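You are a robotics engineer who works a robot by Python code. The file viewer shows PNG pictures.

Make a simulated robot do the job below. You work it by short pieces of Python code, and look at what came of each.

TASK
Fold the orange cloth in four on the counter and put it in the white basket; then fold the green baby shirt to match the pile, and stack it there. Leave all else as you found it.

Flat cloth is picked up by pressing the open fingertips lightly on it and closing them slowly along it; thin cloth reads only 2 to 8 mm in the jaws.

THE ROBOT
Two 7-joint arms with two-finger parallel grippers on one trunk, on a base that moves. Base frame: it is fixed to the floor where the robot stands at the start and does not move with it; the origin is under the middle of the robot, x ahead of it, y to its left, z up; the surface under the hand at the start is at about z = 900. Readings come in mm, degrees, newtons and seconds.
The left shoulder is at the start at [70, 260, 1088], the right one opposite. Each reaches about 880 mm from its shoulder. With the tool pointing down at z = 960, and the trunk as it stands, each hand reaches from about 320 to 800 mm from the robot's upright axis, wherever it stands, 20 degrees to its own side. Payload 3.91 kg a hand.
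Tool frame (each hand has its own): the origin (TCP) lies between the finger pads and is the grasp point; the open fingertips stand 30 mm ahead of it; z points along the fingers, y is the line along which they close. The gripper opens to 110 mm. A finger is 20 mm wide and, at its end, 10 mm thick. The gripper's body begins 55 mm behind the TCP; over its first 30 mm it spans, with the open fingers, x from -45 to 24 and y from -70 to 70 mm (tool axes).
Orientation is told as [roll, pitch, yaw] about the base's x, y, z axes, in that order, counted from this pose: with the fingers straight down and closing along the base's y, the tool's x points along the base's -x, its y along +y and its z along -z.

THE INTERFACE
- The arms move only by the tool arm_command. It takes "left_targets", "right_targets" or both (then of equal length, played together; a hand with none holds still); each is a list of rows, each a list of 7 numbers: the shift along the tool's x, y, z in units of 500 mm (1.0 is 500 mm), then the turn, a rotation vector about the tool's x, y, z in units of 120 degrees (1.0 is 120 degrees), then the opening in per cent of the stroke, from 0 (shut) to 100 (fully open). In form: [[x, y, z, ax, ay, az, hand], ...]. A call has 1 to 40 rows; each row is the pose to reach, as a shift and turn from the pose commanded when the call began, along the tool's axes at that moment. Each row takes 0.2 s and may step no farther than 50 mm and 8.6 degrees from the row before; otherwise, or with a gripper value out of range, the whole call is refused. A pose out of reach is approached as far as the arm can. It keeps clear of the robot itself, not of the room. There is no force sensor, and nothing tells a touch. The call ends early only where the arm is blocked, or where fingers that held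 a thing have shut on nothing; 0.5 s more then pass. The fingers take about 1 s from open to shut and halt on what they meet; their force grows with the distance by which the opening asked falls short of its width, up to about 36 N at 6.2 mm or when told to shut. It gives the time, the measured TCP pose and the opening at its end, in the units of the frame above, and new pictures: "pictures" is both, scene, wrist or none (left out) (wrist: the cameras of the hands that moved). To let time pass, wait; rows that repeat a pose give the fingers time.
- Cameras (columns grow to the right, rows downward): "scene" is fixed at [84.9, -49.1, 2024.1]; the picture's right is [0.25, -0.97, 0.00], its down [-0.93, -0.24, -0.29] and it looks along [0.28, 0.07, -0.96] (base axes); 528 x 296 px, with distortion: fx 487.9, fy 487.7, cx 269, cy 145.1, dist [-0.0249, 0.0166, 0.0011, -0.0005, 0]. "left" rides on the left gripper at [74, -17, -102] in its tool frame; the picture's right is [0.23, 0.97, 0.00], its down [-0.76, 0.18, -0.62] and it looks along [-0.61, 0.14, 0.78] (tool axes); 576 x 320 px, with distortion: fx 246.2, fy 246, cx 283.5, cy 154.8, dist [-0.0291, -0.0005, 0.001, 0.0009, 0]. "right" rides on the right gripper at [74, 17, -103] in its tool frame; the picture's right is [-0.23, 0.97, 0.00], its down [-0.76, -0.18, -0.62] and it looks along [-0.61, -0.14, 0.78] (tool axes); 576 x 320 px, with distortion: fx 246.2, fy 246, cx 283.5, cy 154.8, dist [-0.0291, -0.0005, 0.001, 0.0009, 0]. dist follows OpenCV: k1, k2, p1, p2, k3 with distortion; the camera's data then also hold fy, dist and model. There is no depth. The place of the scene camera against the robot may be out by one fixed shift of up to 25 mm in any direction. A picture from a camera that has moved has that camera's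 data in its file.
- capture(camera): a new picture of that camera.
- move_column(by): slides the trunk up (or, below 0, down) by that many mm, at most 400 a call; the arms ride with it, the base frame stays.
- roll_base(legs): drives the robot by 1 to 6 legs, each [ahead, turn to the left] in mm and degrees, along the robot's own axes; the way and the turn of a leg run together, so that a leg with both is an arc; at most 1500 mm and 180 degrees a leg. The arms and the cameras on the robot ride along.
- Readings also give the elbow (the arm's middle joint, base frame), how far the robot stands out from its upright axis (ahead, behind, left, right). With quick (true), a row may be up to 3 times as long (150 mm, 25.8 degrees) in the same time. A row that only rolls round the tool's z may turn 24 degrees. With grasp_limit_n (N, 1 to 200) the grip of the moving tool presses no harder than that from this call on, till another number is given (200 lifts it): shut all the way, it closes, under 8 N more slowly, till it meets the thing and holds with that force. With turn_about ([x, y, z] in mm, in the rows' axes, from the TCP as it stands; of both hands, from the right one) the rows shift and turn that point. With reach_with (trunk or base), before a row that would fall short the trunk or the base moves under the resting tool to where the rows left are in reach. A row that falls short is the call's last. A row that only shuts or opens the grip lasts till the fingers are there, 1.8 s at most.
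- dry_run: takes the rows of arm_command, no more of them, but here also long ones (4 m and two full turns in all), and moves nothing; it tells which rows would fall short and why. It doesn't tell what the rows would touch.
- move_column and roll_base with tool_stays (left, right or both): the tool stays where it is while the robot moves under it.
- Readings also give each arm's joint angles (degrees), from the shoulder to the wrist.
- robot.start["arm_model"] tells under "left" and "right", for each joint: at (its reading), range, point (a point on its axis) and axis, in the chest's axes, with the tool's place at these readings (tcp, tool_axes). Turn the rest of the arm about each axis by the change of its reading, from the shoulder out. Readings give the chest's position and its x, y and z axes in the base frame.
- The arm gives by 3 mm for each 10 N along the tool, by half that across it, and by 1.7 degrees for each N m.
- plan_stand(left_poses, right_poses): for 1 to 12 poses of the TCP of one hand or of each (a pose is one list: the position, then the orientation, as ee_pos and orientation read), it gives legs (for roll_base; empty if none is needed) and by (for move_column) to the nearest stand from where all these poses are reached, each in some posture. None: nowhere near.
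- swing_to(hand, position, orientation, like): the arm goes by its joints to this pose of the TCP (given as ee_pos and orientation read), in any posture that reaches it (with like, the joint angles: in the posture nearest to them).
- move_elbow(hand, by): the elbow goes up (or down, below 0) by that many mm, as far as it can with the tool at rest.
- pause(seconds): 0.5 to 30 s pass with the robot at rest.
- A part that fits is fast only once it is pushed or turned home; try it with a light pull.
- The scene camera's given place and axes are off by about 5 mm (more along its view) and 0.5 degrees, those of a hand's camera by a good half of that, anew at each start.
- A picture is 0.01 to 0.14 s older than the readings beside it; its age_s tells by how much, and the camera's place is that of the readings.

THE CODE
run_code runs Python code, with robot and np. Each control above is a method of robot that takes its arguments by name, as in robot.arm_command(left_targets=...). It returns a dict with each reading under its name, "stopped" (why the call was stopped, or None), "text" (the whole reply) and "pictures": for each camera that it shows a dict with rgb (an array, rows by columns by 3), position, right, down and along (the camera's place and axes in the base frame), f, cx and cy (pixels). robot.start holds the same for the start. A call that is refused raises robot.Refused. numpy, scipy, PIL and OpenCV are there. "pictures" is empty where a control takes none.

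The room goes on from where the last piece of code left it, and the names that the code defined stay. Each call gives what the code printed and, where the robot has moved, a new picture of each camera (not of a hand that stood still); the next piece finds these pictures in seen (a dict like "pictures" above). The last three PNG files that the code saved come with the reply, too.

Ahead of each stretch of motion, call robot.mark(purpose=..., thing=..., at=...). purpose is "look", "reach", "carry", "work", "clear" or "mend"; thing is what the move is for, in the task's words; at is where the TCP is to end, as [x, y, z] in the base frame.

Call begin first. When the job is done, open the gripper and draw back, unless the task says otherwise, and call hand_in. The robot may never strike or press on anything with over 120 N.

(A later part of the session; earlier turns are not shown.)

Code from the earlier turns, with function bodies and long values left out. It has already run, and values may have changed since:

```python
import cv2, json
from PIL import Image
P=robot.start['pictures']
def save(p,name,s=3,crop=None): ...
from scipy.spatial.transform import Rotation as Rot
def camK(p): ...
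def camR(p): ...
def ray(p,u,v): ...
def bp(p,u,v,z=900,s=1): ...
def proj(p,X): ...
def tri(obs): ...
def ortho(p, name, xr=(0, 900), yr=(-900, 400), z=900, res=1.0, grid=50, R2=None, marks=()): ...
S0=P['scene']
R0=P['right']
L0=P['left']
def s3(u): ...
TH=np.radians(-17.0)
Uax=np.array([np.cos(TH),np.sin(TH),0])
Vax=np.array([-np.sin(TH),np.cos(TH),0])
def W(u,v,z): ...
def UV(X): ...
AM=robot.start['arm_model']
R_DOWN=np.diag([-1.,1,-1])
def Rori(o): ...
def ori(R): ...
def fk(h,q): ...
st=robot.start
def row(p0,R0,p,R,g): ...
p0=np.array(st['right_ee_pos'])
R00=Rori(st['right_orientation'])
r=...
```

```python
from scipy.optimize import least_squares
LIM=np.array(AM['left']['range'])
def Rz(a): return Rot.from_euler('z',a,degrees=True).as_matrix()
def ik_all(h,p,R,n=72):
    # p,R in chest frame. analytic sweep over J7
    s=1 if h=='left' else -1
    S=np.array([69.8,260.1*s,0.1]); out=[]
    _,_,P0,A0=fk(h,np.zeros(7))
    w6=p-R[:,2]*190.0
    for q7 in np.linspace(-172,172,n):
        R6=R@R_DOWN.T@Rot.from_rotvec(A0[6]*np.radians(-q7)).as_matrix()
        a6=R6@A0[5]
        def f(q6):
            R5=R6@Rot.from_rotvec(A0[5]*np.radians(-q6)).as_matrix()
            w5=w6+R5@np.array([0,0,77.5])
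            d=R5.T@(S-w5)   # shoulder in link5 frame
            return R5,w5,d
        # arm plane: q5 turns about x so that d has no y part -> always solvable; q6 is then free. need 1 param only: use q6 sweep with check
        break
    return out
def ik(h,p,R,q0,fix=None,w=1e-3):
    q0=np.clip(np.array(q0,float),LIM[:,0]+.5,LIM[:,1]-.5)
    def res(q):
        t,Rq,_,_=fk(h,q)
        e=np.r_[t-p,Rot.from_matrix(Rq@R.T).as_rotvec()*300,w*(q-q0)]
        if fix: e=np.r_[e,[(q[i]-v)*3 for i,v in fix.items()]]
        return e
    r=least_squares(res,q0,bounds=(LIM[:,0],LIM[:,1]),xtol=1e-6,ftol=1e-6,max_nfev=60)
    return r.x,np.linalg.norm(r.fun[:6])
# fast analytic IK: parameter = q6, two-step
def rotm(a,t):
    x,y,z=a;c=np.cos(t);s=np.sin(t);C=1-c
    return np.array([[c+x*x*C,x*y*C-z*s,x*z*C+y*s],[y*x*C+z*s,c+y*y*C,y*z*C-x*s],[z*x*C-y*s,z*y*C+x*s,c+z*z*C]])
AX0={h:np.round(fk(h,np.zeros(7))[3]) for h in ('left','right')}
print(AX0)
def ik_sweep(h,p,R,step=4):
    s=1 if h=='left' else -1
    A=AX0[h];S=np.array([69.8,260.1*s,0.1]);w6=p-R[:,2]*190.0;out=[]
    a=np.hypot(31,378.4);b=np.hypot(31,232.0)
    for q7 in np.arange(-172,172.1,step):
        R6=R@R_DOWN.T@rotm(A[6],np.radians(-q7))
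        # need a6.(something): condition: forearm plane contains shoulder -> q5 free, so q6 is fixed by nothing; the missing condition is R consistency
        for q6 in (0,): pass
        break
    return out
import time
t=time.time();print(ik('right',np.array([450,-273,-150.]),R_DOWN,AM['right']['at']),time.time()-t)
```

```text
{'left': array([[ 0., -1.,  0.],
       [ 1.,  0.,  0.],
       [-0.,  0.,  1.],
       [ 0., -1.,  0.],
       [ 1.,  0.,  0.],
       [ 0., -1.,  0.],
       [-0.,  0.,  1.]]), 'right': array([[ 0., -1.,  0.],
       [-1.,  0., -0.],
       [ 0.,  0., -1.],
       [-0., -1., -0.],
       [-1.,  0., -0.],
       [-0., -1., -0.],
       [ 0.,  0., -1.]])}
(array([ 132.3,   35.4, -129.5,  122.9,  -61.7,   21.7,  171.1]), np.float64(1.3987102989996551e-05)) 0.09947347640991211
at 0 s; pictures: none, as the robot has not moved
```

```python
_q4=np.radians(np.linspace(12.4,150,400))
_d=np.array([np.array([31.,0,232.0])+rotm([0,-1,0],-t)@np.array([-31.,0,378.4]) for t in _q4]);_dn=np.linalg.norm(_d,axis=1)
_q6=np.radians(np.linspace(-115,115,116))
_R6=np.array([rotm([0,-1,0],-t) for t in _q6])
def ik_sweep(h,p,R,step=3):
    s=1 if h=='left' else -1
    A=AX0[h];S=np.array([69.8,260.1*s,0.1]);w6=p-R[:,2]*190.0;out=[]
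    for q7 in np.arange(-171,171.1,step):
        R6=R@R_DOWN.T@rotm(A[6],np.radians(-q7))
        R5=R6@_R6
        d=np.einsum('nji,j->ni',R5,S-w6)-np.array([0,0,77.5])
        dn=np.linalg.norm(d,axis=1)
        g=d[:,0]-np.interp(-dn,-_dn,_d[:,0]); ok=(dn<_dn[0])&(dn>_dn[-1])
        for i in np.where((g[:-1]*g[1:]<0)&ok[:-1]&ok[1:])[0]:
            q6=_q6[i]+(_q6[i+1]-_q6[i])*g[i]/(g[i]-g[i+1])
            r5=R6@rotm(A[5],-q6);w5=w6+r5[:,2]*77.5;dd=r5.T@(S-w5)
            q4=np.interp(-np.linalg.norm(dd),-_dn,_q4);dz=np.interp(q4,_q4,_d[:,2])
            th=np.arctan2(dd[1],dd[2]) if dz>0 else np.arctan2(-dd[1],-dd[2])
            q5=th*A[4][0]
            r4=r5@rotm(A[4],-q5);r3=r4@rotm(A[3],-q4)
            e=Rot.from_matrix(r3).as_euler('YXZ',degrees=True)
            for e1,e2,e3 in ((e[0],e[1],e[2]),(e[0]+180,180-e[1],e[2]+180)):
                q=np.array([-e1,e2*A[1][0],e3*A[2][2],np.degrees(q4),np.degrees(q5),np.degrees(q6),q7]);q=(q+180)%360-180
                m=np.min(np.r_[q-LIM[:,0],LIM[:,1]-q])
                if m>0: out.append((q,w5+r4@np.array([31,0,232.]),w5,w6,m))
    return out
o=ik_sweep('right',np.array([450.4,-273.8,23.5]),R_DOWN)
for q,E,w5,w6,m in o[::2]: print(q,E,round(m),np.linalg.norm(fk('right',q)[0]-[450.4,-273.8,23.5]).round(1))
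def sols(h,pw,Rw,head,cz,base=(0,0),step=3):
    Rb=Rz(head);c=np.array([base[0],base[1],cz]);out=[]
    for q,E,w5,w6,m in ik_sweep(h,Rb.T@(pw-c),Rb.T@Rw,step):
        e=UV(Rb@E+c);a=UV(Rb@w5+c);b=UV(Rb@w6+c)
        wall=min(e[1]-80,a[1]-60,b[1]-60)+553
        cab=min(np.hypot(max(0,595-x[0]),max(0,1385-x[2]))-r for x,r in ((e,80),(a,60),(b,60),((e+a)/2,55)))
        cnt=np.hypot(max(0,300-e[0]),max(0,e[2]-900))-80
        out.append(dict(q=q,e=e,m=m,wall=wall,cab=cab,cnt=cnt,w5=a))
    return out
def TR(yaw,tilt=0,tdir=0):
    # tool yaw in counter frame; fingers lean by tilt toward direction tdir (deg in u,v frame)
    d=Rz(-17+tdir)@np.array([1.,0,0]);ax=np.cross([0,0,-1.],d)
    return Rot.from_rotvec(ax*np.radians(tilt)).as_matrix()@Rz(-17+yaw)@R_DOWN
for head in (-25,-35):
  for cz in (1088,1250,1420):
    for (u,v) in ((360,-460),(615,-460)):
        o=sols('right',W(u,v,930),TR(0),head,cz,step=2)
        up=[s for s in o if s['q'][2]<-90];dn=[s for s in o if s['q'][2]>=-90]
        f=lambda o:(lambda s:(s['q'].round(),s['e'].round(),round(s['wall']),round(s['m'])))(max(o,key=lambda s:min(s['wall'],s['cnt'],s['m']*10))) if o else None
        print(head,cz,u,v,'up',f(up),'dn',f(dn))
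```

```text
[ 160.2  -20.   145.7  111.1   48.    52.1 -168. ] [ 216.3 -147.2  331.8] 1 0.2
[ 154.6   28.4 -134.2  109.6  -66.9   48.8  159. ] [ 236.6 -420.3  301.3] 13 0.2
-25 1088 360 -460 up None dn (array([140.,  -5., 139., 124.,  31.,  23., 153.]), array([ 293., -293., 1364.]), 33, 8)
-25 1088 615 -460 up (array([ 109.,   17., -134.,   40.,  -80.,   40.,  101.]), array([ 372., -406., 1189.]), 33, 4) dn (array([ 116.,    2.,  146.,   56.,   53.,   52., -161.]), array([ 375., -348., 1232.]), 13, 1)
-25 1250 360 -460 up (array([ 110.,   57., -133.,  119.,  -62.,   -2.,  139.]), array([ 208., -599., 1308.]), -126, 14) dn (array([111.,  -6., 135., 119.,  43.,   0., 157.]), array([ 392., -303., 1368.]), 33, 12)
-25 1250 615 -460 up (array([  87.,   18., -106.,   26.,  -81.,   14.,   91.]), array([ 385., -407., 1225.]), 33, 3) dn (array([  67.,    5.,  -10.,   26.,   81., -101.,  -89.]), array([ 384., -344., 1128.]), 33, 3)
-25 1420 360 -460 up (array([  89.,   45., -146.,  101.,  -34.,  -10.,  133.]), array([ 274., -559., 1391.]), -86, 1) dn (array([   6.,   14.,    1.,  100.,   43., -111.,  -51.]), array([  85., -370., 1058.]), 33, 4)
-25 1420 615 -460 up None dn (array([ 57.,   5.,  13.,  15.,  27., -70., -45.]), array([ 359., -353., 1245.]), 33, 13)
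-35 1088 360 -460 up (array([ 135.,   36., -142.,  114.,  -56.,   24.,  141.]), array([ 152., -539., 1298.]), -66, 5) dn (array([133., -18., 137., 115.,  46.,  25., 163.]), array([ 285., -262., 1322.]), 33, 5)
-35 1088 615 -460 up None dn (array([  84.,   -4.,  -17.,   17.,   57., -110.,  -67.]), array([ 357., -349., 1080.]), 33, 5)
-35 1250 360 -460 up (array([ 111.,   37., -139.,  110.,  -51.,    4.,  139.]), array([ 206., -565., 1341.]), -92, 8) dn (array([111., -17., 139., 111.,  44.,   6., 165.]), array([ 348., -291., 1361.]), 33, 6)
-35 1250 615 -460 up None dn (array([ 70.,  -5.,  -2.,  20.,  43., -90., -55.]), array([ 344., -347., 1150.]), 33, 18)
-35 1420 360 -460 up (array([  89.,   30., -144.,   92.,  -35.,   -3.,  133.]), array([ 250., -540., 1388.]), -67, 3) dn (array([  17.,   14.,  -18.,   90.,   57., -111.,  -59.]), array([  90., -387., 1074.]), 33, 4)
-35 1420 615 -460 up None dn None
at 0 s; pictures: none, as the robot has not moved
```

```python
def tcp_of(tip,R): return W(*tip)-30*R[:,2]
def best(h,tip,R,head,cz,base=(0,0)):
    o=[s for s in sols(h,tcp_of(tip,R),R,head,cz,base,step=2) if abs(s['q'][2])<95]
    if not o: return None
    return max(o,key=lambda s:min(s['wall'],s['cnt'],s['cab'],s['m']*3)+0.01*s['m'])
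def fm(s): return 'None' if s is None else f"q={s['q'].round().astype(int)} e={s['e'].round().astype(int)} wall={s['wall']:.0f} cab={s['cab']:.0f} cnt={s['cnt']:.0f} m={s['m']:.0f}"
for head in (-32,-36):
  for cz in (1280,1340):
    print('---',head,cz)
    for h,v in (('right',-465),('left',-224)):
        for u,z,t in ((610,900,0),(610,960,0),(560,1010,20),(487,1040,35),(370,910,50)):
            print(h,u,z,t,fm(best(h,(u,v,z),TR(-90,t,0),head,cz)))
# gripper body width from scene
for z in (1170,1200): print(bp(S0,1190,385,z,3),bp(S0,1222,370,z,3),bp(S0,1283,495,z+15,3))
```

```text
--- -32 1280
right 610 900 0 q=[ 63  -1  -4  29  47 -93  31] e=[ 342 -349 1137] wall=28 cab=205 cnt=157 m=22
right 610 960 0 q=[ 72  -2  -7  21  65 -96  15] e=[ 361 -346 1191] wall=28 cab=145 cnt=211 m=19
right 560 1010 20 q=[  82   38  -73   80  -83  -16 -157] e=[ 248 -555 1248] wall=-82 cab=99 cnt=272 m=1
right 487 1040 35 q=[ -49  143   18  117  -16  -15 -131] e=[ 187 -546 1462] wall=-73 cab=221 cnt=493 m=4
right 370 910 50 q=[  11   -6   22  127   80 -110  -21] e=[ 102 -269  914] wall=28 cab=426 cnt=118 m=4
left 610 900 0 None
left 610 960 0 q=[ 73 -23  -7  16 -48 -90  -3] e=[ 425   -1 1210] wall=269 cab=145 cnt=230 m=0
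left 560 1010 20 q=[  48  -20  -37   77   -1 -115  -33] e=[ 364   20 1066] wall=269 cab=141 cnt=86 m=0
left 487 1040 35 None
left 370 910 50 None
--- -32 1340
right 610 900 0 q=[ 58   4   2  30 -19 -87  89] e=[ 316 -385 1164] wall=28 cab=205 cnt=184 m=27
right 610 960 0 q=[ 63  -1  -4  29  47 -93  31] e=[ 342 -349 1197] wall=28 cab=145 cnt=217 m=22
right 560 1010 20 q=[  38   -1   12   89   -1 -108   65] e=[ 249 -334 1061] wall=28 cab=141 cnt=89 m=7
right 487 1040 35 q=[  29  -11   27  115    1 -110   49] e=[ 216 -269 1027] wall=28 cab=226 cnt=73 m=5
right 370 910 50 q=[  19  -18   44  117   82 -107  -49] e=[ 163 -216 1001] wall=28 cab=397 cnt=90 m=2
left 610 900 0 None
left 610 960 0 None
left 560 1010 20 q=[  47  -17  -52   72   30 -108  -53] e=[ 365   34 1113] wall=269 cab=141 cnt=133 m=6
left 487 1040 35 None
left 370 910 50 q=[  40  -14  -94   86  -17 -113   31] e=[ 328   57 1065] wall=269 cab=337 cnt=85 m=2
--- -36 1280
right 610 900 0 q=[ 63   0   1  29 -19 -93  89] e=[ 313 -385 1137] wall=28 cab=205 cnt=157 m=22
right 610 960 0 q=[ 71  -5  -6  23  45 -96  33] e=[ 340 -351 1185] wall=28 cab=145 cnt=205 m=18
right 560 1010 20 q=[  45   -3    8   87   -1 -113   67] e=[ 262 -346 1036] wall=28 cab=141 cnt=61 m=2
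right 487 1040 35 q=[ -53  147   24  114  -18  -13 -131] e=[ 176 -544 1454] wall=-71 cab=223 cnt=488 m=0
right 370 910 50 q=[  15  -14   26  125   70 -107  -21] e=[ 122 -237  929] wall=28 cab=426 cnt=101 m=8
left 610 900 0 q=[ 69 -18 -15  14 -55 -81   5] e=[ 439   -5 1185] wall=269 cab=174 cnt=205 m=5
left 610 960 0 q=[ 73 -18  -4  17 -65 -92  13] e=[ 444   -6 1205] wall=269 cab=145 cnt=225 m=5
left 560 1010 20 None
left 487 1040 35 None
left 370 910 50 None
--- -36 1340
right 610 900 0 None
right 610 960 0 q=[ 63   0   1  29 -19 -93  89] e=[ 313 -385 1197] wall=28 cab=145 cnt=217 m=22
right 560 1010 20 q=[  40   -3    8   84    1 -106   65] e=[ 241 -338 1072] wall=28 cab=141 cnt=102 m=9
right 487 1040 35 q=[  30  -12   23  111    0 -108   51] e=[ 204 -273 1032] wall=28 cab=226 cnt=84 m=7
right 370 910 50 q=[  22  -21   43  114   81 -104  -51] e=[ 167 -212 1014] wall=28 cab=395 cnt=95 m=2
left 610 900 0 q=[ 61 -18 -16  19 -33 -80 -15] e=[ 420   -3 1197] wall=269 cab=177 cnt=217 m=5
left 610 960 0 q=[ 69 -18 -15  14 -55 -81   5] e=[ 439   -5 1245] wall=269 cab=124 cnt=265 m=5
left 560 1010 20 q=[  43  -14  -39   79    0 -110  -31] e=[ 364   33 1090] wall=269 cab=141 cnt=110 m=5
left 487 1040 35 None
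left 370 910 50 None
[ 425.7 -203.5 1170. ] [ 440.5 -221.  1170. ] [ 365.9 -266.7 1185. ]
[ 413.8 -198.1 1200. ] [ 428.  -214.9 1200. ] [ 355.8 -259.  1215. ]
at 0 s; pictures: none, as the robot has not moved
```

```python
def bestm(h,tip,R,head,cz,base):
    o=[s for s in sols(h,tcp_of(tip,R),R,head,cz,base,step=3) if abs(s['q'][2])<80 and s['q'][0]>-45]
    if not o: return None
    return max(o,key=lambda s:min(s['wall'],s['cnt'],s['cab'],s['m']*3)+0.01*s['m'])
for bv,head,cz in ((-160,-35,1340),(-160,-40,1340),(-160,-35,1400)):
    base=W(-5,bv,0)[:2]
    print('---',bv,head,cz)
    for h,v in (('right',-465),('left',-224)):
        for u,z,t in ((610,900,0),(610,980,0),(560,1010,20),(487,1040,30),(370,910,30),(370,910,45)):
            print(h,u,z,t,fm(bestm(h,(u,v,z),TR(-90,t,0),head,cz,base)))
    print('fold2',fm(bestm('right',(412,-465,900),TR(0),head,cz,base)),'|',fm(bestm('right',(412,-475,900),TR(-90),head,cz,base)))
    print('fold2L',fm(bestm('left',(460,-465,900),TR(0),head,cz,base)),'|',fm(bestm('left',(412,-475,900),TR(-90),head,cz,base)))
```

```text
--- -160 -35 1340
right 610 900 0 q=[ 52 -12 -10  40   7 -93  81] e=[ 300 -443 1135] wall=28 cab=205 cnt=155 m=11
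right 610 980 0 q=[  57  -13  -20   43   44 -105   51] e=[ 319 -437 1167] wall=28 cab=125 cnt=187 m=10
right 560 1010 20 q=[  34   -9  -11   93    2 -109   84] e=[ 224 -442 1049] wall=28 cab=141 cnt=87 m=6
right 487 1040 30 q=[  23  -10   -7  118   -4 -112   84] e=[ 165 -418 1008] wall=28 cab=207 cnt=93 m=3
right 370 910 30 q=[ -4   1 -15 127  19 -93  69] e=[ -12 -427  960] wall=28 cab=379 cnt=237 m=17
right 370 910 45 q=[ -8 -17  22 127 -63 -69 111] e=[  -9 -329  974] wall=2 cab=437 cnt=238 m=6
left 610 900 0 q=[  35   -8  -10   72   -2 -108  -57] e=[ 352  -65 1052] wall=269 cab=205 cnt=72 m=7
left 610 980 0 None
left 560 1010 20 None
left 487 1040 30 None
left 370 910 30 None
left 370 910 45 None
fold2 None | None
fold2L None | None
--- -160 -40 1340
right 610 900 0 q=[ 62 -17  -9  17  -4 -80  90] e=[ 310 -450 1202] wall=23 cab=200 cnt=222 m=6
right 610 980 0 q=[  59  -16   -8   39  -11 -100   96] e=[ 301 -452 1180] wall=20 cab=125 cnt=200 m=7
right 560 1010 20 q=[  37  -12  -14   87    2 -106   84] e=[ 216 -441 1062] wall=28 cab=141 cnt=103 m=9
right 487 1040 30 q=[  24  -12  -12  113   -3 -110   84] e=[ 156 -421 1016] wall=28 cab=207 cnt=105 m=5
right 370 910 30 q=[  1   2 -23 123  25 -93  66] e=[ -11 -438  962] wall=28 cab=379 cnt=237 m=21
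right 370 910 45 q=[ -8 -16  13 124 -52 -71 102] e=[ -22 -329  974] wall=13 cab=437 cnt=251 m=7
left 610 900 0 q=[  32   -5   -6   79   -2 -111  -57] e=[ 354  -69 1036] wall=269 cab=205 cnt=56 m=4
left 610 980 0 None
left 560 1010 20 None
left 487 1040 30 None
left 370 910 30 None
left 370 910 45 None
fold2 None | None
fold2L None | None
--- -160 -35 1400
right 610 900 0 q=[ 58 -13  -6  16   6 -75  81] e=[ 320 -444 1231] wall=28 cab=192 cnt=251 m=10
right 610 980 0 q=[ 52 -12 -10  44   7 -97  81] e=[ 300 -444 1195] wall=28 cab=125 cnt=215 m=11
right 560 1010 20 q=[  30   -8  -13   89    6 -100   81] e=[ 202 -441 1091] wall=28 cab=141 cnt=135 m=15
right 487 1040 30 q=[  17   -6  -11  114    3 -102   81] e=[ 127 -427 1050] wall=28 cab=207 cnt=149 m=13
right 370 910 30 q=[ -8 -10   5 118 -26 -81  90] e=[ -18 -364 1026] wall=28 cab=379 cnt=262 m=13
right 370 910 45 q=[-15  -8   6 118 -26 -58  90] e=[ -70 -361 1030] wall=28 cab=437 cnt=312 m=15
left 610 900 0 q=[ 42  -5  -2  49 -64 -93  -3] e=[ 392  -54 1141] wall=269 cab=205 cnt=161 m=18
left 610 980 0 q=[  36   -8  -10   75   -2 -111  -57] e=[ 355  -67 1116] wall=269 cab=125 cnt=136 m=4
left 560 1010 20 q=[  27    2  -32  102    0 -111  -42] e=[ 324    0 1073] wall=269 cab=141 cnt=93 m=4
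left 487 1040 30 None
left 370 910 30 q=[  25   15  -79  113   -7 -107   12] e=[ 320   79 1065] wall=269 cab=342 cnt=85 m=8
left 370 910 45 q=[ -16  -18  -47  105   78  -28 -120] e=[  25  -44 1056] wall=251 cab=437 cnt=236 m=5
fold2 q=[  15   -3  -14   94    2 -110   -6] e=[ 111 -443 1044] wall=28 cab=262 cnt=157 m=5 | q=[  15   -3  -11   94    0 -110   84] e=[ 112 -443 1044] wall=18 cab=262 cnt=157 m=5
fold2L None | None
at 0 s; pictures: none, as the robot has not moved
```

```python
def bestu(h,tip,R,head,cz,base):
    o=[s for s in sols(h,tcp_of(tip,R),R,head,cz,base,step=2) if s['q'][2]<-60 and s['q'][0]>40]
    if not o: return None
    return max(o,key=lambda s:min(s['wall'],s['cnt'],s['cab'],s['m']*3)+0.01*s['m'])
for bv,head,cz in ((0,-35,1270),(0,-35,1310),(-100,-35,1380),(-140,-35,1400)):
    base=W(0,bv,0)[:2]
    print('---',bv,head,cz)
    for h,v in (('right',-465),('left',-224)):
        for u,z,t in ((610,900,0),(610,980,5),(560,1010,25),(487,1040,40),(370,910,30),(370,910,45)):
            print(h,u,z,t,fm((bestm if h=='right' else bestu)(h,(u,v,z),TR(-90,t,0),head,cz,base)))
    print('fold2',fm(bestm('right',(412,-465,900),TR(0),head,cz,base)),'|',fm(bestm('right',(412,-475,900),TR(-90),head,cz,base)))
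    print('fold2L',fm(bestu('left',(460,-465,900),TR(0),head,cz,base)),'|',fm(bestu('left',(412,-475,900),TR(-90),head,cz,base)))
```

```text
--- 0 -35 1270
right 610 900 0 q=[ 63  -3  -4  32  28 -95  48] e=[ 326 -358 1125] wall=28 cab=205 cnt=145 m=20
right 610 980 5 q=[  71   -4  -11   27   69 -100   12] e=[ 346 -349 1180] wall=28 cab=126 cnt=200 m=15
right 560 1010 25 q=[  43   -3   10   92    3 -112   63] e=[ 259 -339 1016] wall=28 cab=157 cnt=43 m=3
right 487 1040 40 q=[  37  -14   27  117   -3 -115   51] e=[ 241 -272  989] wall=28 cab=246 cnt=27 m=0
right 370 910 30 q=[  21  -19   40  125   -7 -113   39] e=[ 164 -218  939] wall=28 cab=379 cnt=61 m=2
right 370 910 45 q=[  11   -2   12  127   69 -108   -3] e=[  82 -293  903] wall=28 cab=431 cnt=138 m=7
left 610 900 0 None
left 610 980 5 q=[ 103  -21 -141   44  -54   42   93] e=[ 424  -28 1324] wall=269 cab=86 cnt=344 m=2
left 560 1010 25 q=[ 104  -15 -112   72  -76   -3  105] e=[ 442   -1 1347] wall=268 cab=78 cnt=367 m=8
left 487 1040 40 None
left 370 910 30 None
left 370 910 45 None
fold2 None | None
fold2L None | None
--- 0 -35 1310
right 610 900 0 q=[ 62   1   0  27 -16 -89  87] e=[ 314 -385 1159] wall=28 cab=205 cnt=179 m=24
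right 610 980 5 q=[ 67  -5  -6  30  61 -95  18] e=[ 338 -346 1191] wall=28 cab=126 cnt=211 m=18
right 560 1010 25 q=[  40   -4   11   91    1 -107   63] e=[ 245 -330 1039] wall=28 cab=157 cnt=70 m=8
right 487 1040 40 q=[  33  -16   30  116   -3 -109   48] e=[ 225 -253 1015] wall=28 cab=246 cnt=58 m=6
right 370 910 30 q=[  13  -13   27  121   15 -106   30] e=[ 112 -237  953] wall=28 cab=379 cnt=115 m=9
right 370 910 45 q=[  13  -11   23  121   72 -105  -21] e=[ 112 -245  953] wall=28 cab=409 cnt=115 m=10
left 610 900 0 None
left 610 980 5 q=[  98  -22 -143   41  -52   40   93] e=[ 425  -32 1334] wall=269 cab=83 cnt=354 m=1
left 560 1010 25 q=[ 100  -15 -115   71  -74   -6  105] e=[ 444   -5 1360] wall=267 cab=73 cnt=380 m=8
left 487 1040 40 None
left 370 910 30 None
left 370 910 45 None
fold2 None | None
fold2L None | None
--- -100 -35 1380
right 610 900 0 q=[ 55  -6  -6  27  -9 -82  90] e=[ 311 -427 1192] wall=28 cab=202 cnt=212 m=17
right 610 980 5 q=[ 49  -7  -2  55 -12 -99  90] e=[ 288 -418 1155] wall=28 cab=126 cnt=175 m=16
right 560 1010 25 q=[ 29  -6  -4  93  10 -99  69] e=[ 201 -391 1068] wall=28 cab=157 cnt=115 m=16
right 487 1040 40 q=[ 17  -3 -11 117  44 -97  42] e=[ 126 -388 1028] wall=28 cab=246 cnt=136 m=18
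right 370 910 30 q=[  1  -6  -7 118  66 -90  12] e=[  35 -341 1004] wall=28 cab=379 cnt=205 m=17
right 370 910 45 q=[ -2 -17  39 118 -72 -63 105] e=[  26 -282 1013] wall=10 cab=437 cnt=216 m=6
left 610 900 0 q=[  78   -7 -117   36  -65   12   67] e=[ 466  -57 1286] wall=263 cab=83 cnt=306 m=16
left 610 980 5 q=[  84    1 -104   57  -74   -2   75] e=[ 496  -15 1334] wall=269 cab=31 cnt=354 m=10
left 560 1010 25 q=[ 103   -8 -134   93  -56  -11  119] e=[ 471  -61 1443] wall=262 cab=44 cnt=463 m=13
left 487 1040 40 q=[ 101  -19 -127  108  -81  -25  149] e=[ 430 -123 1430] wall=241 cab=85 cnt=450 m=3
left 370 910 30 q=[  41    5 -102  106   37 -112   -9] e=[ 380   50 1090] wall=269 cab=285 cnt=110 m=3
left 370 910 45 q=[  41    3 -103  104   -1 -114   27] e=[ 375   41 1089] wall=269 cab=289 cnt=109 m=1
fold2 q=[  17   -2   -4   96   -1 -113  -12] e=[ 123 -398 1027] wall=28 cab=262 cnt=138 m=2 | q=[  17   -1   -5   96    2 -113   75] e=[ 123 -406 1028] wall=18 cab=262 cnt=138 m=2
fold2L None | None
--- -140 -35 1400
right 610 900 0 q=[ 55 -10  -8  23  -5 -79  90] e=[ 314 -443 1212] wall=28 cab=197 cnt=232 m=13
right 610 980 5 q=[ 46  -9  -7  55  -7 -97  90] e=[ 283 -438 1166] wall=28 cab=126 cnt=186 m=14
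right 560 1010 25 q=[ 30  -5 -20  90  44 -97  51] e=[ 200 -434 1088] wall=28 cab=157 cnt=133 m=18
right 487 1040 40 q=[ 16   0 -24 116  56 -92  42] e=[ 115 -441 1044] wall=28 cab=246 cnt=155 m=23
right 370 910 30 q=[ -4 -16  -2 117  46 -82  21] e=[  21 -308 1036] wall=28 cab=379 cnt=230 m=7
right 370 910 45 q=[-13 -11  16 118 -39 -59  93] e=[ -48 -330 1030] wall=25 cab=437 cnt=292 m=12
left 610 900 0 q=[  76    1 -113   46  -64    5   67] e=[ 486  -51 1296] wall=266 cab=61 cnt=316 m=20
left 610 980 5 q=[ 79   8 -97  63 -77 -10  73] e=[ 507  -10 1327] wall=269 cab=25 cnt=347 m=7
left 560 1010 25 q=[ 101   -4 -135   99  -55  -17  119] e=[ 488  -73 1451] wall=258 cab=27 cnt=471 m=12
left 487 1040 40 q=[ 101  -19 -134  114  -79  -29  155] e=[ 435 -157 1444] wall=235 cab=80 cnt=464 m=4
left 370 910 30 q=[  41   10 -105  110   36 -109   -5] e=[ 387   48 1108] wall=269 cab=266 cnt=128 m=6
left 370 910 45 q=[  42    8 -109  107    1 -112   31] e=[ 388   30 1113] wall=269 cab=262 cnt=133 m=3
fold2 q=[  15   -3   -9   95   -3 -110   -6] e=[ 114 -422 1043] wall=28 cab=262 cnt=155 m=5 | q=[  15   -2   -9   95    0 -110   81] e=[ 114 -429 1043] wall=18 cab=262 cnt=155 m=5
fold2L None | None
at 0 s; pictures: none, as the robot has not moved
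```

```python
for bv,head,cz in ((-150,-36,1400),(-150,-36,1428),(-150,-30,1428)):
    base=W(0,bv,0)[:2]
    print('---',bv,head,cz)
    print('R far',fm(bestm('right',(610,-465,900),TR(-90),head,cz,base)))
    print('L far',fm(bestm('left',(610,-224,900),TR(-90),head,cz,base)))
    for u,z in ((560,1010),(487,1035),(410,990),(370,910)):
        for t,td in ((25,-30),(35,-45),(45,-45),(45,-70)):
            print('L',u,z,t,td,fm(bestm('left',(u,-224,z),TR(-90,t,td),head,cz,base)))
```

```text
--- -150 -36 1400
R far q=[ 58 -12  -8  16  -1 -75  87] e=[ 320 -445 1230] wall=28 cab=192 cnt=250 m=11
L far q=[ 42  -6  -1  49 -66 -94   0] e=[ 398  -52 1140] wall=269 cab=205 cnt=160 m=17
L 560 1010 25 -30 q=[  19   -2  -22  109    3 -102  -51] e=[ 283    4 1051] wall=315 cab=150 cnt=72 m=13
L 560 1010 35 -45 q=[  17   -3  -27  110   61  -94 -102] e=[ 268   -5 1047] wall=335 cab=171 cnt=71 m=20
L 560 1010 45 -45 q=[ 31  29 -44 114 -52 -60  39] e=[ 390  163 1119] wall=379 cab=171 cnt=139 m=30
L 560 1010 45 -70 q=[ 49  41 -67 108 -42 -28  54] e=[ 449  209 1208] wall=415 cab=133 cnt=228 m=36
L 487 1035 25 -30 q=[  14   -1  -28  122   -4 -111  -39] e=[ 258   15 1041] wall=315 cab=181 cnt=67 m=4
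L 487 1035 35 -45 q=[  6  -3 -23 126  10 -98 -57] e=[ 206   21 1028] wall=358 cab=200 cnt=79 m=17
L 487 1035 45 -45 q=[ 10   6 -43 128  64 -86 -90] e=[ 236   61 1030] wall=371 cab=232 cnt=65 m=16
L 487 1035 45 -70 q=[ 37  36 -49 123 -61 -41  63] e=[ 413  199 1155] wall=415 cab=144 cnt=175 m=21
L 410 990 25 -30 q=[   9    7  -42  126   -7 -106  -21] e=[ 234   71 1030] wall=315 cab=270 cnt=65 m=9
L 410 990 35 -45 q=[ 19  23 -69 130  36 -90 -33] e=[ 310  144 1062] wall=358 cab=288 cnt=82 m=14
L 410 990 45 -45 q=[ -9  -2 -41 130  57 -72 -96] e=[ 106   52 1023] wall=374 cab=320 cnt=149 m=14
L 410 990 45 -70 q=[ 22  33 -48 128 -52 -52  51] e=[ 344  206 1101] wall=415 cab=237 cnt=121 m=16
L 370 910 25 -30 q=[ 13  18 -63 119  -2 -94  -3] e=[ 274  126 1045] wall=315 cab=351 cnt=67 m=21
L 370 910 35 -45 q=[  1  13 -63 120  57 -73 -66] e=[ 187  124 1026] wall=358 cab=371 cnt=89 m=24
L 370 910 45 -45 q=[  5  23 -75 120  50 -59 -45] e=[ 226  172 1041] wall=379 cab=403 cnt=80 m=24
L 370 910 45 -70 q=[-12   4  -9 118 -56 -54   0] e=[ 109  112 1025] wall=415 cab=364 cnt=148 m=26
--- -150 -36 1428
R far None
L far q=[ 44  -2 -13  43 -64 -82   3] e=[ 412  -39 1176] wall=269 cab=191 cnt=196 m=20
L 560 1010 25 -30 q=[ 16  -2 -20 106  -2 -97 -48] e=[ 270    8 1074] wall=315 cab=150 cnt=96 m=18
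L 560 1010 35 -45 q=[ 58  32 -79 107 -55 -49  69] e=[ 481  143 1254] wall=358 cab=94 cnt=274 m=29
L 560 1010 45 -45 q=[ 15  17 -23 110 -46 -63   9] e=[ 300  123 1083] wall=379 cab=203 cnt=103 m=34
L 560 1010 45 -70 q=[ 44  39 -65 104 -39 -28  48] e=[ 435  207 1215] wall=415 cab=136 cnt=235 m=40
L 487 1035 25 -30 q=[  13    2  -31  119    0 -106  -39] e=[ 256   36 1065] wall=315 cab=181 cnt=91 m=9
L 487 1035 35 -45 q=[ 11   7 -42 122  46 -94 -72] e=[ 252   68 1062] wall=358 cab=200 cnt=89 m=21
L 487 1035 45 -45 q=[ 19  21 -34 124 -63 -71  39] e=[ 320  140 1095] wall=379 cab=198 cnt=115 m=20
L 487 1035 45 -70 q=[ 32  36 -48 119 -55 -41  54] e=[ 393  204 1167] wall=415 cab=150 cnt=187 m=25
L 410 990 25 -30 q=[  12   13  -51  123    3 -101  -21] e=[ 260   99 1065] wall=315 cab=270 cnt=90 m=14
L 410 990 35 -45 q=[ 20  21 -77 125  61 -85 -51] e=[ 312  133 1089] wall=358 cab=288 cnt=109 m=19
L 410 990 45 -45 q=[ 17  26 -80 126  54 -70 -42] e=[ 298  167 1091] wall=379 cab=320 cnt=111 m=18
L 410 990 45 -70 q=[ 10  27 -36 124 -52 -51  36] e=[ 282  195 1094] wall=415 cab=251 cnt=114 m=20
L 370 910 25 -30 q=[ 15  19 -67 114  -1 -89   0] e=[ 283  132 1077] wall=315 cab=351 cnt=98 m=26
L 370 910 35 -45 q=[ -2  16 -58 116  36 -68 -48] e=[ 177  144 1056] wall=358 cab=371 cnt=118 m=28
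L 370 910 45 -45 q=[  6  24 -76 115  44 -55 -36] e=[ 233  179 1073] wall=379 cab=398 cnt=105 m=29
L 370 910 45 -70 q=[-13   9 -16 114 -43 -49  -6] e=[ 118  140 1056] wall=415 cab=364 cnt=160 m=30
--- -150 -30 1428
R far q=[ 47  -6  -6  34  -1 -82  87] e=[ 309 -443 1196] wall=28 cab=201 cnt=216 m=17
L far q=[ 54  -7 -30  25 -58 -66   3] e=[ 422  -44 1229] wall=269 cab=153 cnt=249 m=16
L 560 1010 25 -30 q=[ 21  -3 -33  99  20 -95 -63] e=[ 274   15 1086] wall=315 cab=150 cnt=108 m=20
L 560 1010 35 -45 q=[ 58  24 -77 101 -56 -47  63] e=[ 453  144 1243] wall=358 cab=112 cnt=263 m=28
L 560 1010 45 -45 q=[ 23  17 -36 105 -43 -60  12] e=[ 311  138 1100] wall=379 cab=201 cnt=120 m=39
L 560 1010 45 -70 q=[ 51  33 -72  99 -39 -25  48] e=[ 426  203 1225] wall=415 cab=135 cnt=245 m=45
L 487 1035 25 -30 q=[  16   -1  -37  114    3 -104  -42] e=[ 249   36 1072] wall=315 cab=181 cnt=100 m=11
L 487 1035 35 -45 q=[ 12   0 -41 117  45 -93 -78] e=[ 223   46 1063] wall=358 cab=200 cnt=101 m=22
L 487 1035 45 -45 q=[ 22  17 -40 119 -58 -70  33] e=[ 306  143 1098] wall=379 cab=205 cnt=118 m=25
L 487 1035 45 -70 q=[ 42  32 -61 114 -50 -38  54] e=[ 394  209 1188] wall=415 cab=150 cnt=208 m=30
L 410 990 25 -30 q=[  12    7  -51  118   -1 -100  -24] e=[ 229   88 1062] wall=315 cab=270 cnt=97 m=15
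L 410 990 35 -45 q=[ 12  11 -65 121  60 -85 -69] e=[ 228  107 1063] wall=358 cab=288 cnt=98 m=23
L 410 990 45 -45 q=[ 19  25 -76 123  26 -71 -21] e=[ 279  186 1094] wall=379 cab=320 cnt=116 m=21
L 410 990 45 -70 q=[ 16  23 -41 119 -55 -50  36] e=[ 272  189 1092] wall=415 cab=251 cnt=114 m=25
L 370 910 25 -30 q=[ 15  14 -67 111  -2 -87  -6] e=[ 248  128 1071] wall=315 cab=351 cnt=98 m=28
L 370 910 35 -45 q=[ -5   8 -51 113  27 -68 -54] e=[ 119  120 1050] wall=358 cab=371 cnt=155 m=31
L 370 910 45 -45 q=[ 11  22 -79 112  36 -56 -30] e=[ 223  183 1073] wall=379 cab=403 cnt=110 m=32
L 370 910 45 -70 q=[ -6  11 -25 110 -42 -49  -3] e=[ 127  148 1053] wall=415 cab=364 cnt=151 m=34
at 0 s; pictures: none, as the robot has not moved
```

```python
def wsmap(cz,tipz,yaw=0):
    print('cz',cz,'tipz',tipz,'yaw',yaw,' (right hand; U=elbow up, D=down, B=both)')
    ys=range(250,-451,-50)
    print('     '+' '.join(f'{y:4d}' for y in ys))
    for x in range(750,299,-50):
        line=''
        for y in ys:
            o=ik_sweep('right',np.array([x,y,tipz+30-cz],float),Rz(yaw)@R_DOWN,step=5)
            up=any(s[0][2]<-85 and s[4]>3 and s[0][0]>20 for s in o);dn=any(abs(s[0][2])<=85 and s[4]>3 and s[0][0]>-45 for s in o)
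            line+='    '+('B' if up and dn else 'U' if up else 'D' if dn else '.')
        print(f'{x:4d}'+line)
t=time.time()
for cz in (1088,1250,1428):
    wsmap(cz,900)
wsmap(1250,1000);wsmap(1428,1000)
print(time.time()-t)
```

```text
cz 1088 tipz 900 yaw 0  (right hand; U=elbow up, D=down, B=both)
      250  200  150  100   50    0  -50 -100 -150 -200 -250 -300 -350 -400 -450
 750    .    .    .    .    .    .    .    .    D    D    D    D    D    .    .
 700    .    .    .    .    .    .    D    .    .    .    .    .    .    .    D
 650    .    .    .    .    .    .    U    U    U    U    U    U    U    U    U
 600    .    .    .    .    .    U    U    U    U    U    U    U    U    U    U
 550    .    .    .    .    U    U    .    .    U    U    U    U    U    U    U
 500    .    .    .    .    U    U    U    .    .    .    U    U    U    D    D
 450    .    .    .    U    U    U    U    U    .    .    .    .    D    D    D
 400    .    .    .    U    U    U    U    U    .    .    .    .    .    D    D
 350    .    .    .    U    U    U    .    .    U    .    .    .    .    B    .
 300    .    .    .    U    U    .    U    .    .    .    .    .    .    .    .
cz 1250 tipz 900 yaw 0  (right hand; U=elbow up, D=down, B=both)
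      250  200  150  100   50    0  -50 -100 -150 -200 -250 -300 -350 -400 -450
 750    .    .    .    .    .    .    .    .    .    .    .    .    .    .    .
 700    .    .    .    .    .    .    D    D    D    B    B    B    B    D    D
 650    .    .    .    .    .    D    B    U    U    U    U    U    U    U    B
 600    .    .    .    .    .    U    U    U    U    U    U    U    U    U    U
 550    .    .    .    .    U    U    U    U    U    U    U    U    U    U    U
 500    .    .    .    .    U    U    .    .    .    .    U    U    U    U    U
 450    .    .    .    U    U    U    U    U    .    .    .    U    U    U    U
 400    .    .    .    U    U    U    U    U    U    .    .    .    .    U    U
 350    .    .    .    U    U    U    U    U    U    .    .    .    .    .    .
 300    .    .    .    .    .    U    .    U    .    .    .    .    .    .    .
cz 1428 tipz 900 yaw 0  (right hand; U=elbow up, D=down, B=both)
      250  200  150  100   50    0  -50 -100 -150 -200 -250 -300 -350 -400 -450
 750    .    .    .    .    .    .    .    .    .    .    .    .    .    .    .
 700    .    .    .    .    .    .    .    .    .    .    .    .    .    .    .
 650    .    .    .    .    .    .    D    D    D    B    B    B    B    D    D
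 600    .    .    .    .    .    D    B    B    B    B    B    B    B    B    B
 550    .    .    .    .    D    B    B    B    B    B    B    B    B    B    B
 500    .    .    .    .    B    B    B    B    B    B    B    B    B    B    B
 450    .    .    .    B    B    B    B    B    B    B    B    B    B    B    B
 400    .    .    .    B    B    B    D    D    D    B    B    B    B    B    B
 350    .    .    .    D    B    B    B    B    D    D    B    B    B    B    B
 300    .    .    D    B    B    B    B    B    B    D    D    B    B    B    B
cz 1250 tipz 1000 yaw 0  (right hand; U=elbow up, D=down, B=both)
      250  200  150  100   50    0  -50 -100 -150 -200 -250 -300 -350 -400 -450
 750    .    .    .    .    .    .    .    .    D    D    D    D    D    .    .
 700    .    .    .    .    .    D    D    D    .    B    U    U    .    D    D
 650    .    .    .    .    .    U    U    U    U    U    U    U    U    U    U
 600    .    .    .    .    U    U    U    U    U    U    U    U    U    U    U
 550    .    .    .    .    U    .    .    .    U    U    U    U    U    U    U
 500    .    .    .    .    U    U    U    .    .    .    U    U    U    U    U
 450    .    .    .    U    U    U    U    U    .    .    .    .    U    U    B
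 400    .    .    .    U    U    U    U    U    .    .    .    .    .    D    D
 350    .    .    .    U    U    U    .    .    U    .    .    .    .    U    .
 300    .    .    .    .    U    .    U    .    .    .    .    .    .    .    D
cz 1428 tipz 1000 yaw 0  (right hand; U=elbow up, D=down, B=both)
      250  200  150  100   50    0  -50 -100 -150 -200 -250 -300 -350 -400 -450
 750    .    .    .    .    .    .    .    .    .    .    .    .    .    .    .
 700    .    .    .    .    .    .    .    D    D    D    D    D    D    D    .
 650    .    .    .    .    .    D    B    B    B    B    B    B    B    B    B
 600    .    .    .    .    D    B    B    B    B    U    U    U    B    B    B
 550    .    .    .    .    B    B    U    U    U    U    U    U    U    U    U
 500    .    .    .    U    U    .    .    .    U    U    U    U    U    U    B
 450    .    .    .    .    U    U    U    .    .    .    U    U    U    U    U
 400    .    .    .    U    U    U    U    U    .    .    .    U    U    U    B
 350    .    .    .    U    U    U    U    U    .    .    .    .    U    .    U
 300    .    .    .    .    U    U    U    .    .    U    .    .    .    .    .
3.3273208141326904
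at 0 s; pictures: none, as the robot has not moved
```

```python
def show(r,keys=None):
    for k,v in r.items():
        if k not in('pictures','text'): print(k,v,end=' | ')
    print()
robot.mark(purpose='reach',thing='orange cloth',at=[float(x) for x in W(540,-420,1030)])
st=robot.roll_base(legs=[[-210,0]]);show(st)
S1=st['pictures']['scene'];print({k:v for k,v in S1.items() if k!='rgb'})
save(S1,'scene.png',3)
```

```text
stopped None | time 2.0 | left_ee_pos [374.3, 235.4, 1063.7] | left_orientation [0.0, -0.1, 0.0] | left_finger_gap 109.9 | left_joint angles [133.4, 15.4, -131.5, 77.2, -74.1, 46.2, 142.7] | left_elbow [142.0, 338.0, 1328.0] | right_ee_pos [237.7, -273.9, 1112.3] | right_orientation [-0.1, 0.0, 0.0] | right_finger_gap 109.9 | right_joint angles [151.2, 30.6, -127.7, 108.8, -74.0, 47.1, 157.4] | right_elbow [38.0, -431.0, 1376.0] | trunk travel left (down, up) [-598.0, 342.0] | robot x, y, heading [-212.8, 0.5, 0.1] | stands out [640.0, 280.0, 420.0, 510.0] | chest position [-212.9, -0.0, 1088.4] | chest axes [[1.0, 0.0, 0.0013], [0.0, 1.0, 0.0], [-0.0013, 0.0, 1.0]] | 
{'position': array([  84.9,  -49.1, 2024.1]), 'right': array([ 0.3, -1. ,  0. ]), 'down': array([-0.9, -0.2, -0.3]), 'along': array([ 0.3,  0.1, -1. ]), 'f': 487.9, 'cx': 269.0, 'cy': 145.1, 'fy': 487.7, 'dist': array([-0.,  0.,  0., -0.,  0.]), 'model': 'radial', 'age_s': 0.086}
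at 2 s; pictures: scene, right, left, scene.png
```

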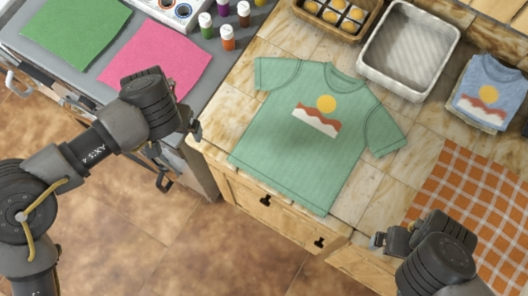

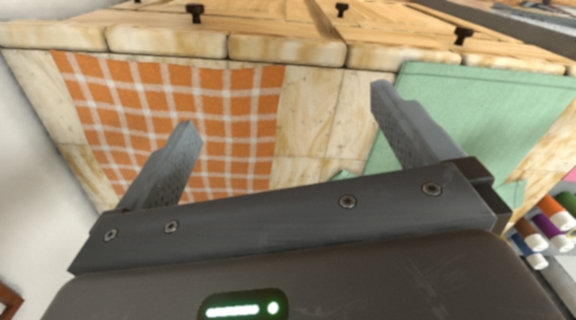

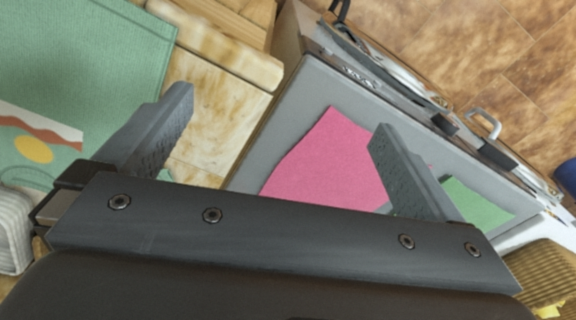

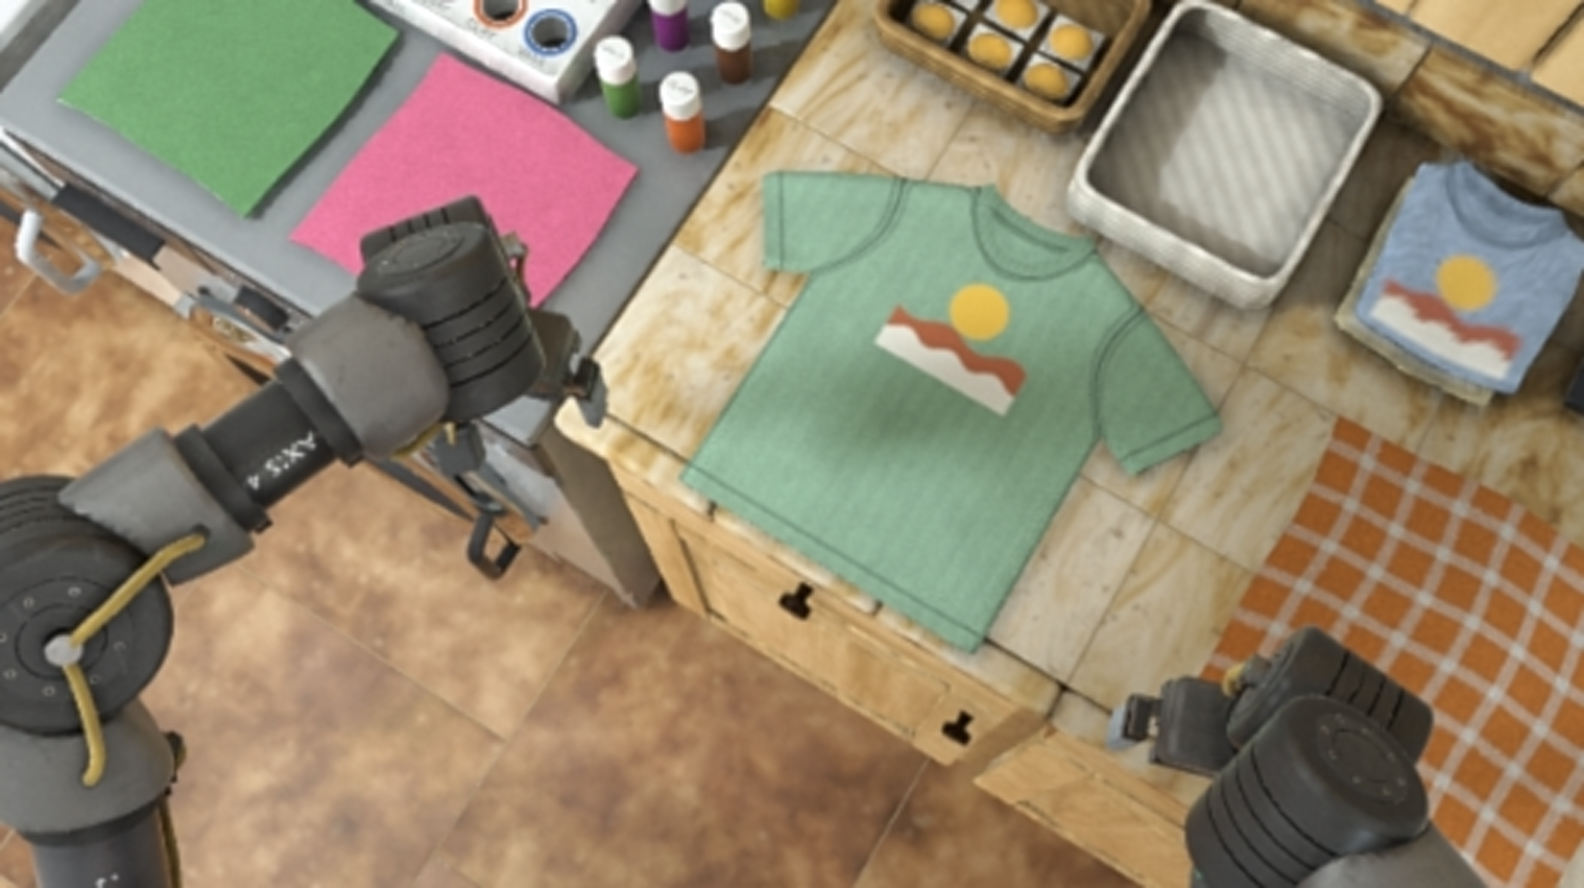

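```python
np.set_printoptions(precision=1,suppress=True,linewidth=200)
R1=seen['right'];L1=seen['left']
save(R1,'right.png',3);save(L1,'left.png',3)
def Wp(pts): return pts[:,:1]*Uax+pts[:,1:2]*Vax+pts[:,2:3]*np.array([0,0,1.])
def orth(p,name,ur=(250,950),vr=(-600,400),z=900,res=0.7,grid=50,marks=()): return ortho(p,name,ur,vr,z,res,grid,Wp,marks)
orth(R1,'o1.png')
for u,v in ((0,283),(23,298),(10,319)):
    r=UV(ray(R1,u,v));o=UV(R1['position']);t=(-545-o[1])/r[1];print(o+t*r)
```

```text
[ 574.1 -545.  1081. ]
[ 623.6 -545.  1079.7]
[ 626.8 -545.  1106.1]
at 2 s; pictures: right.png, left.png, o1.png
```

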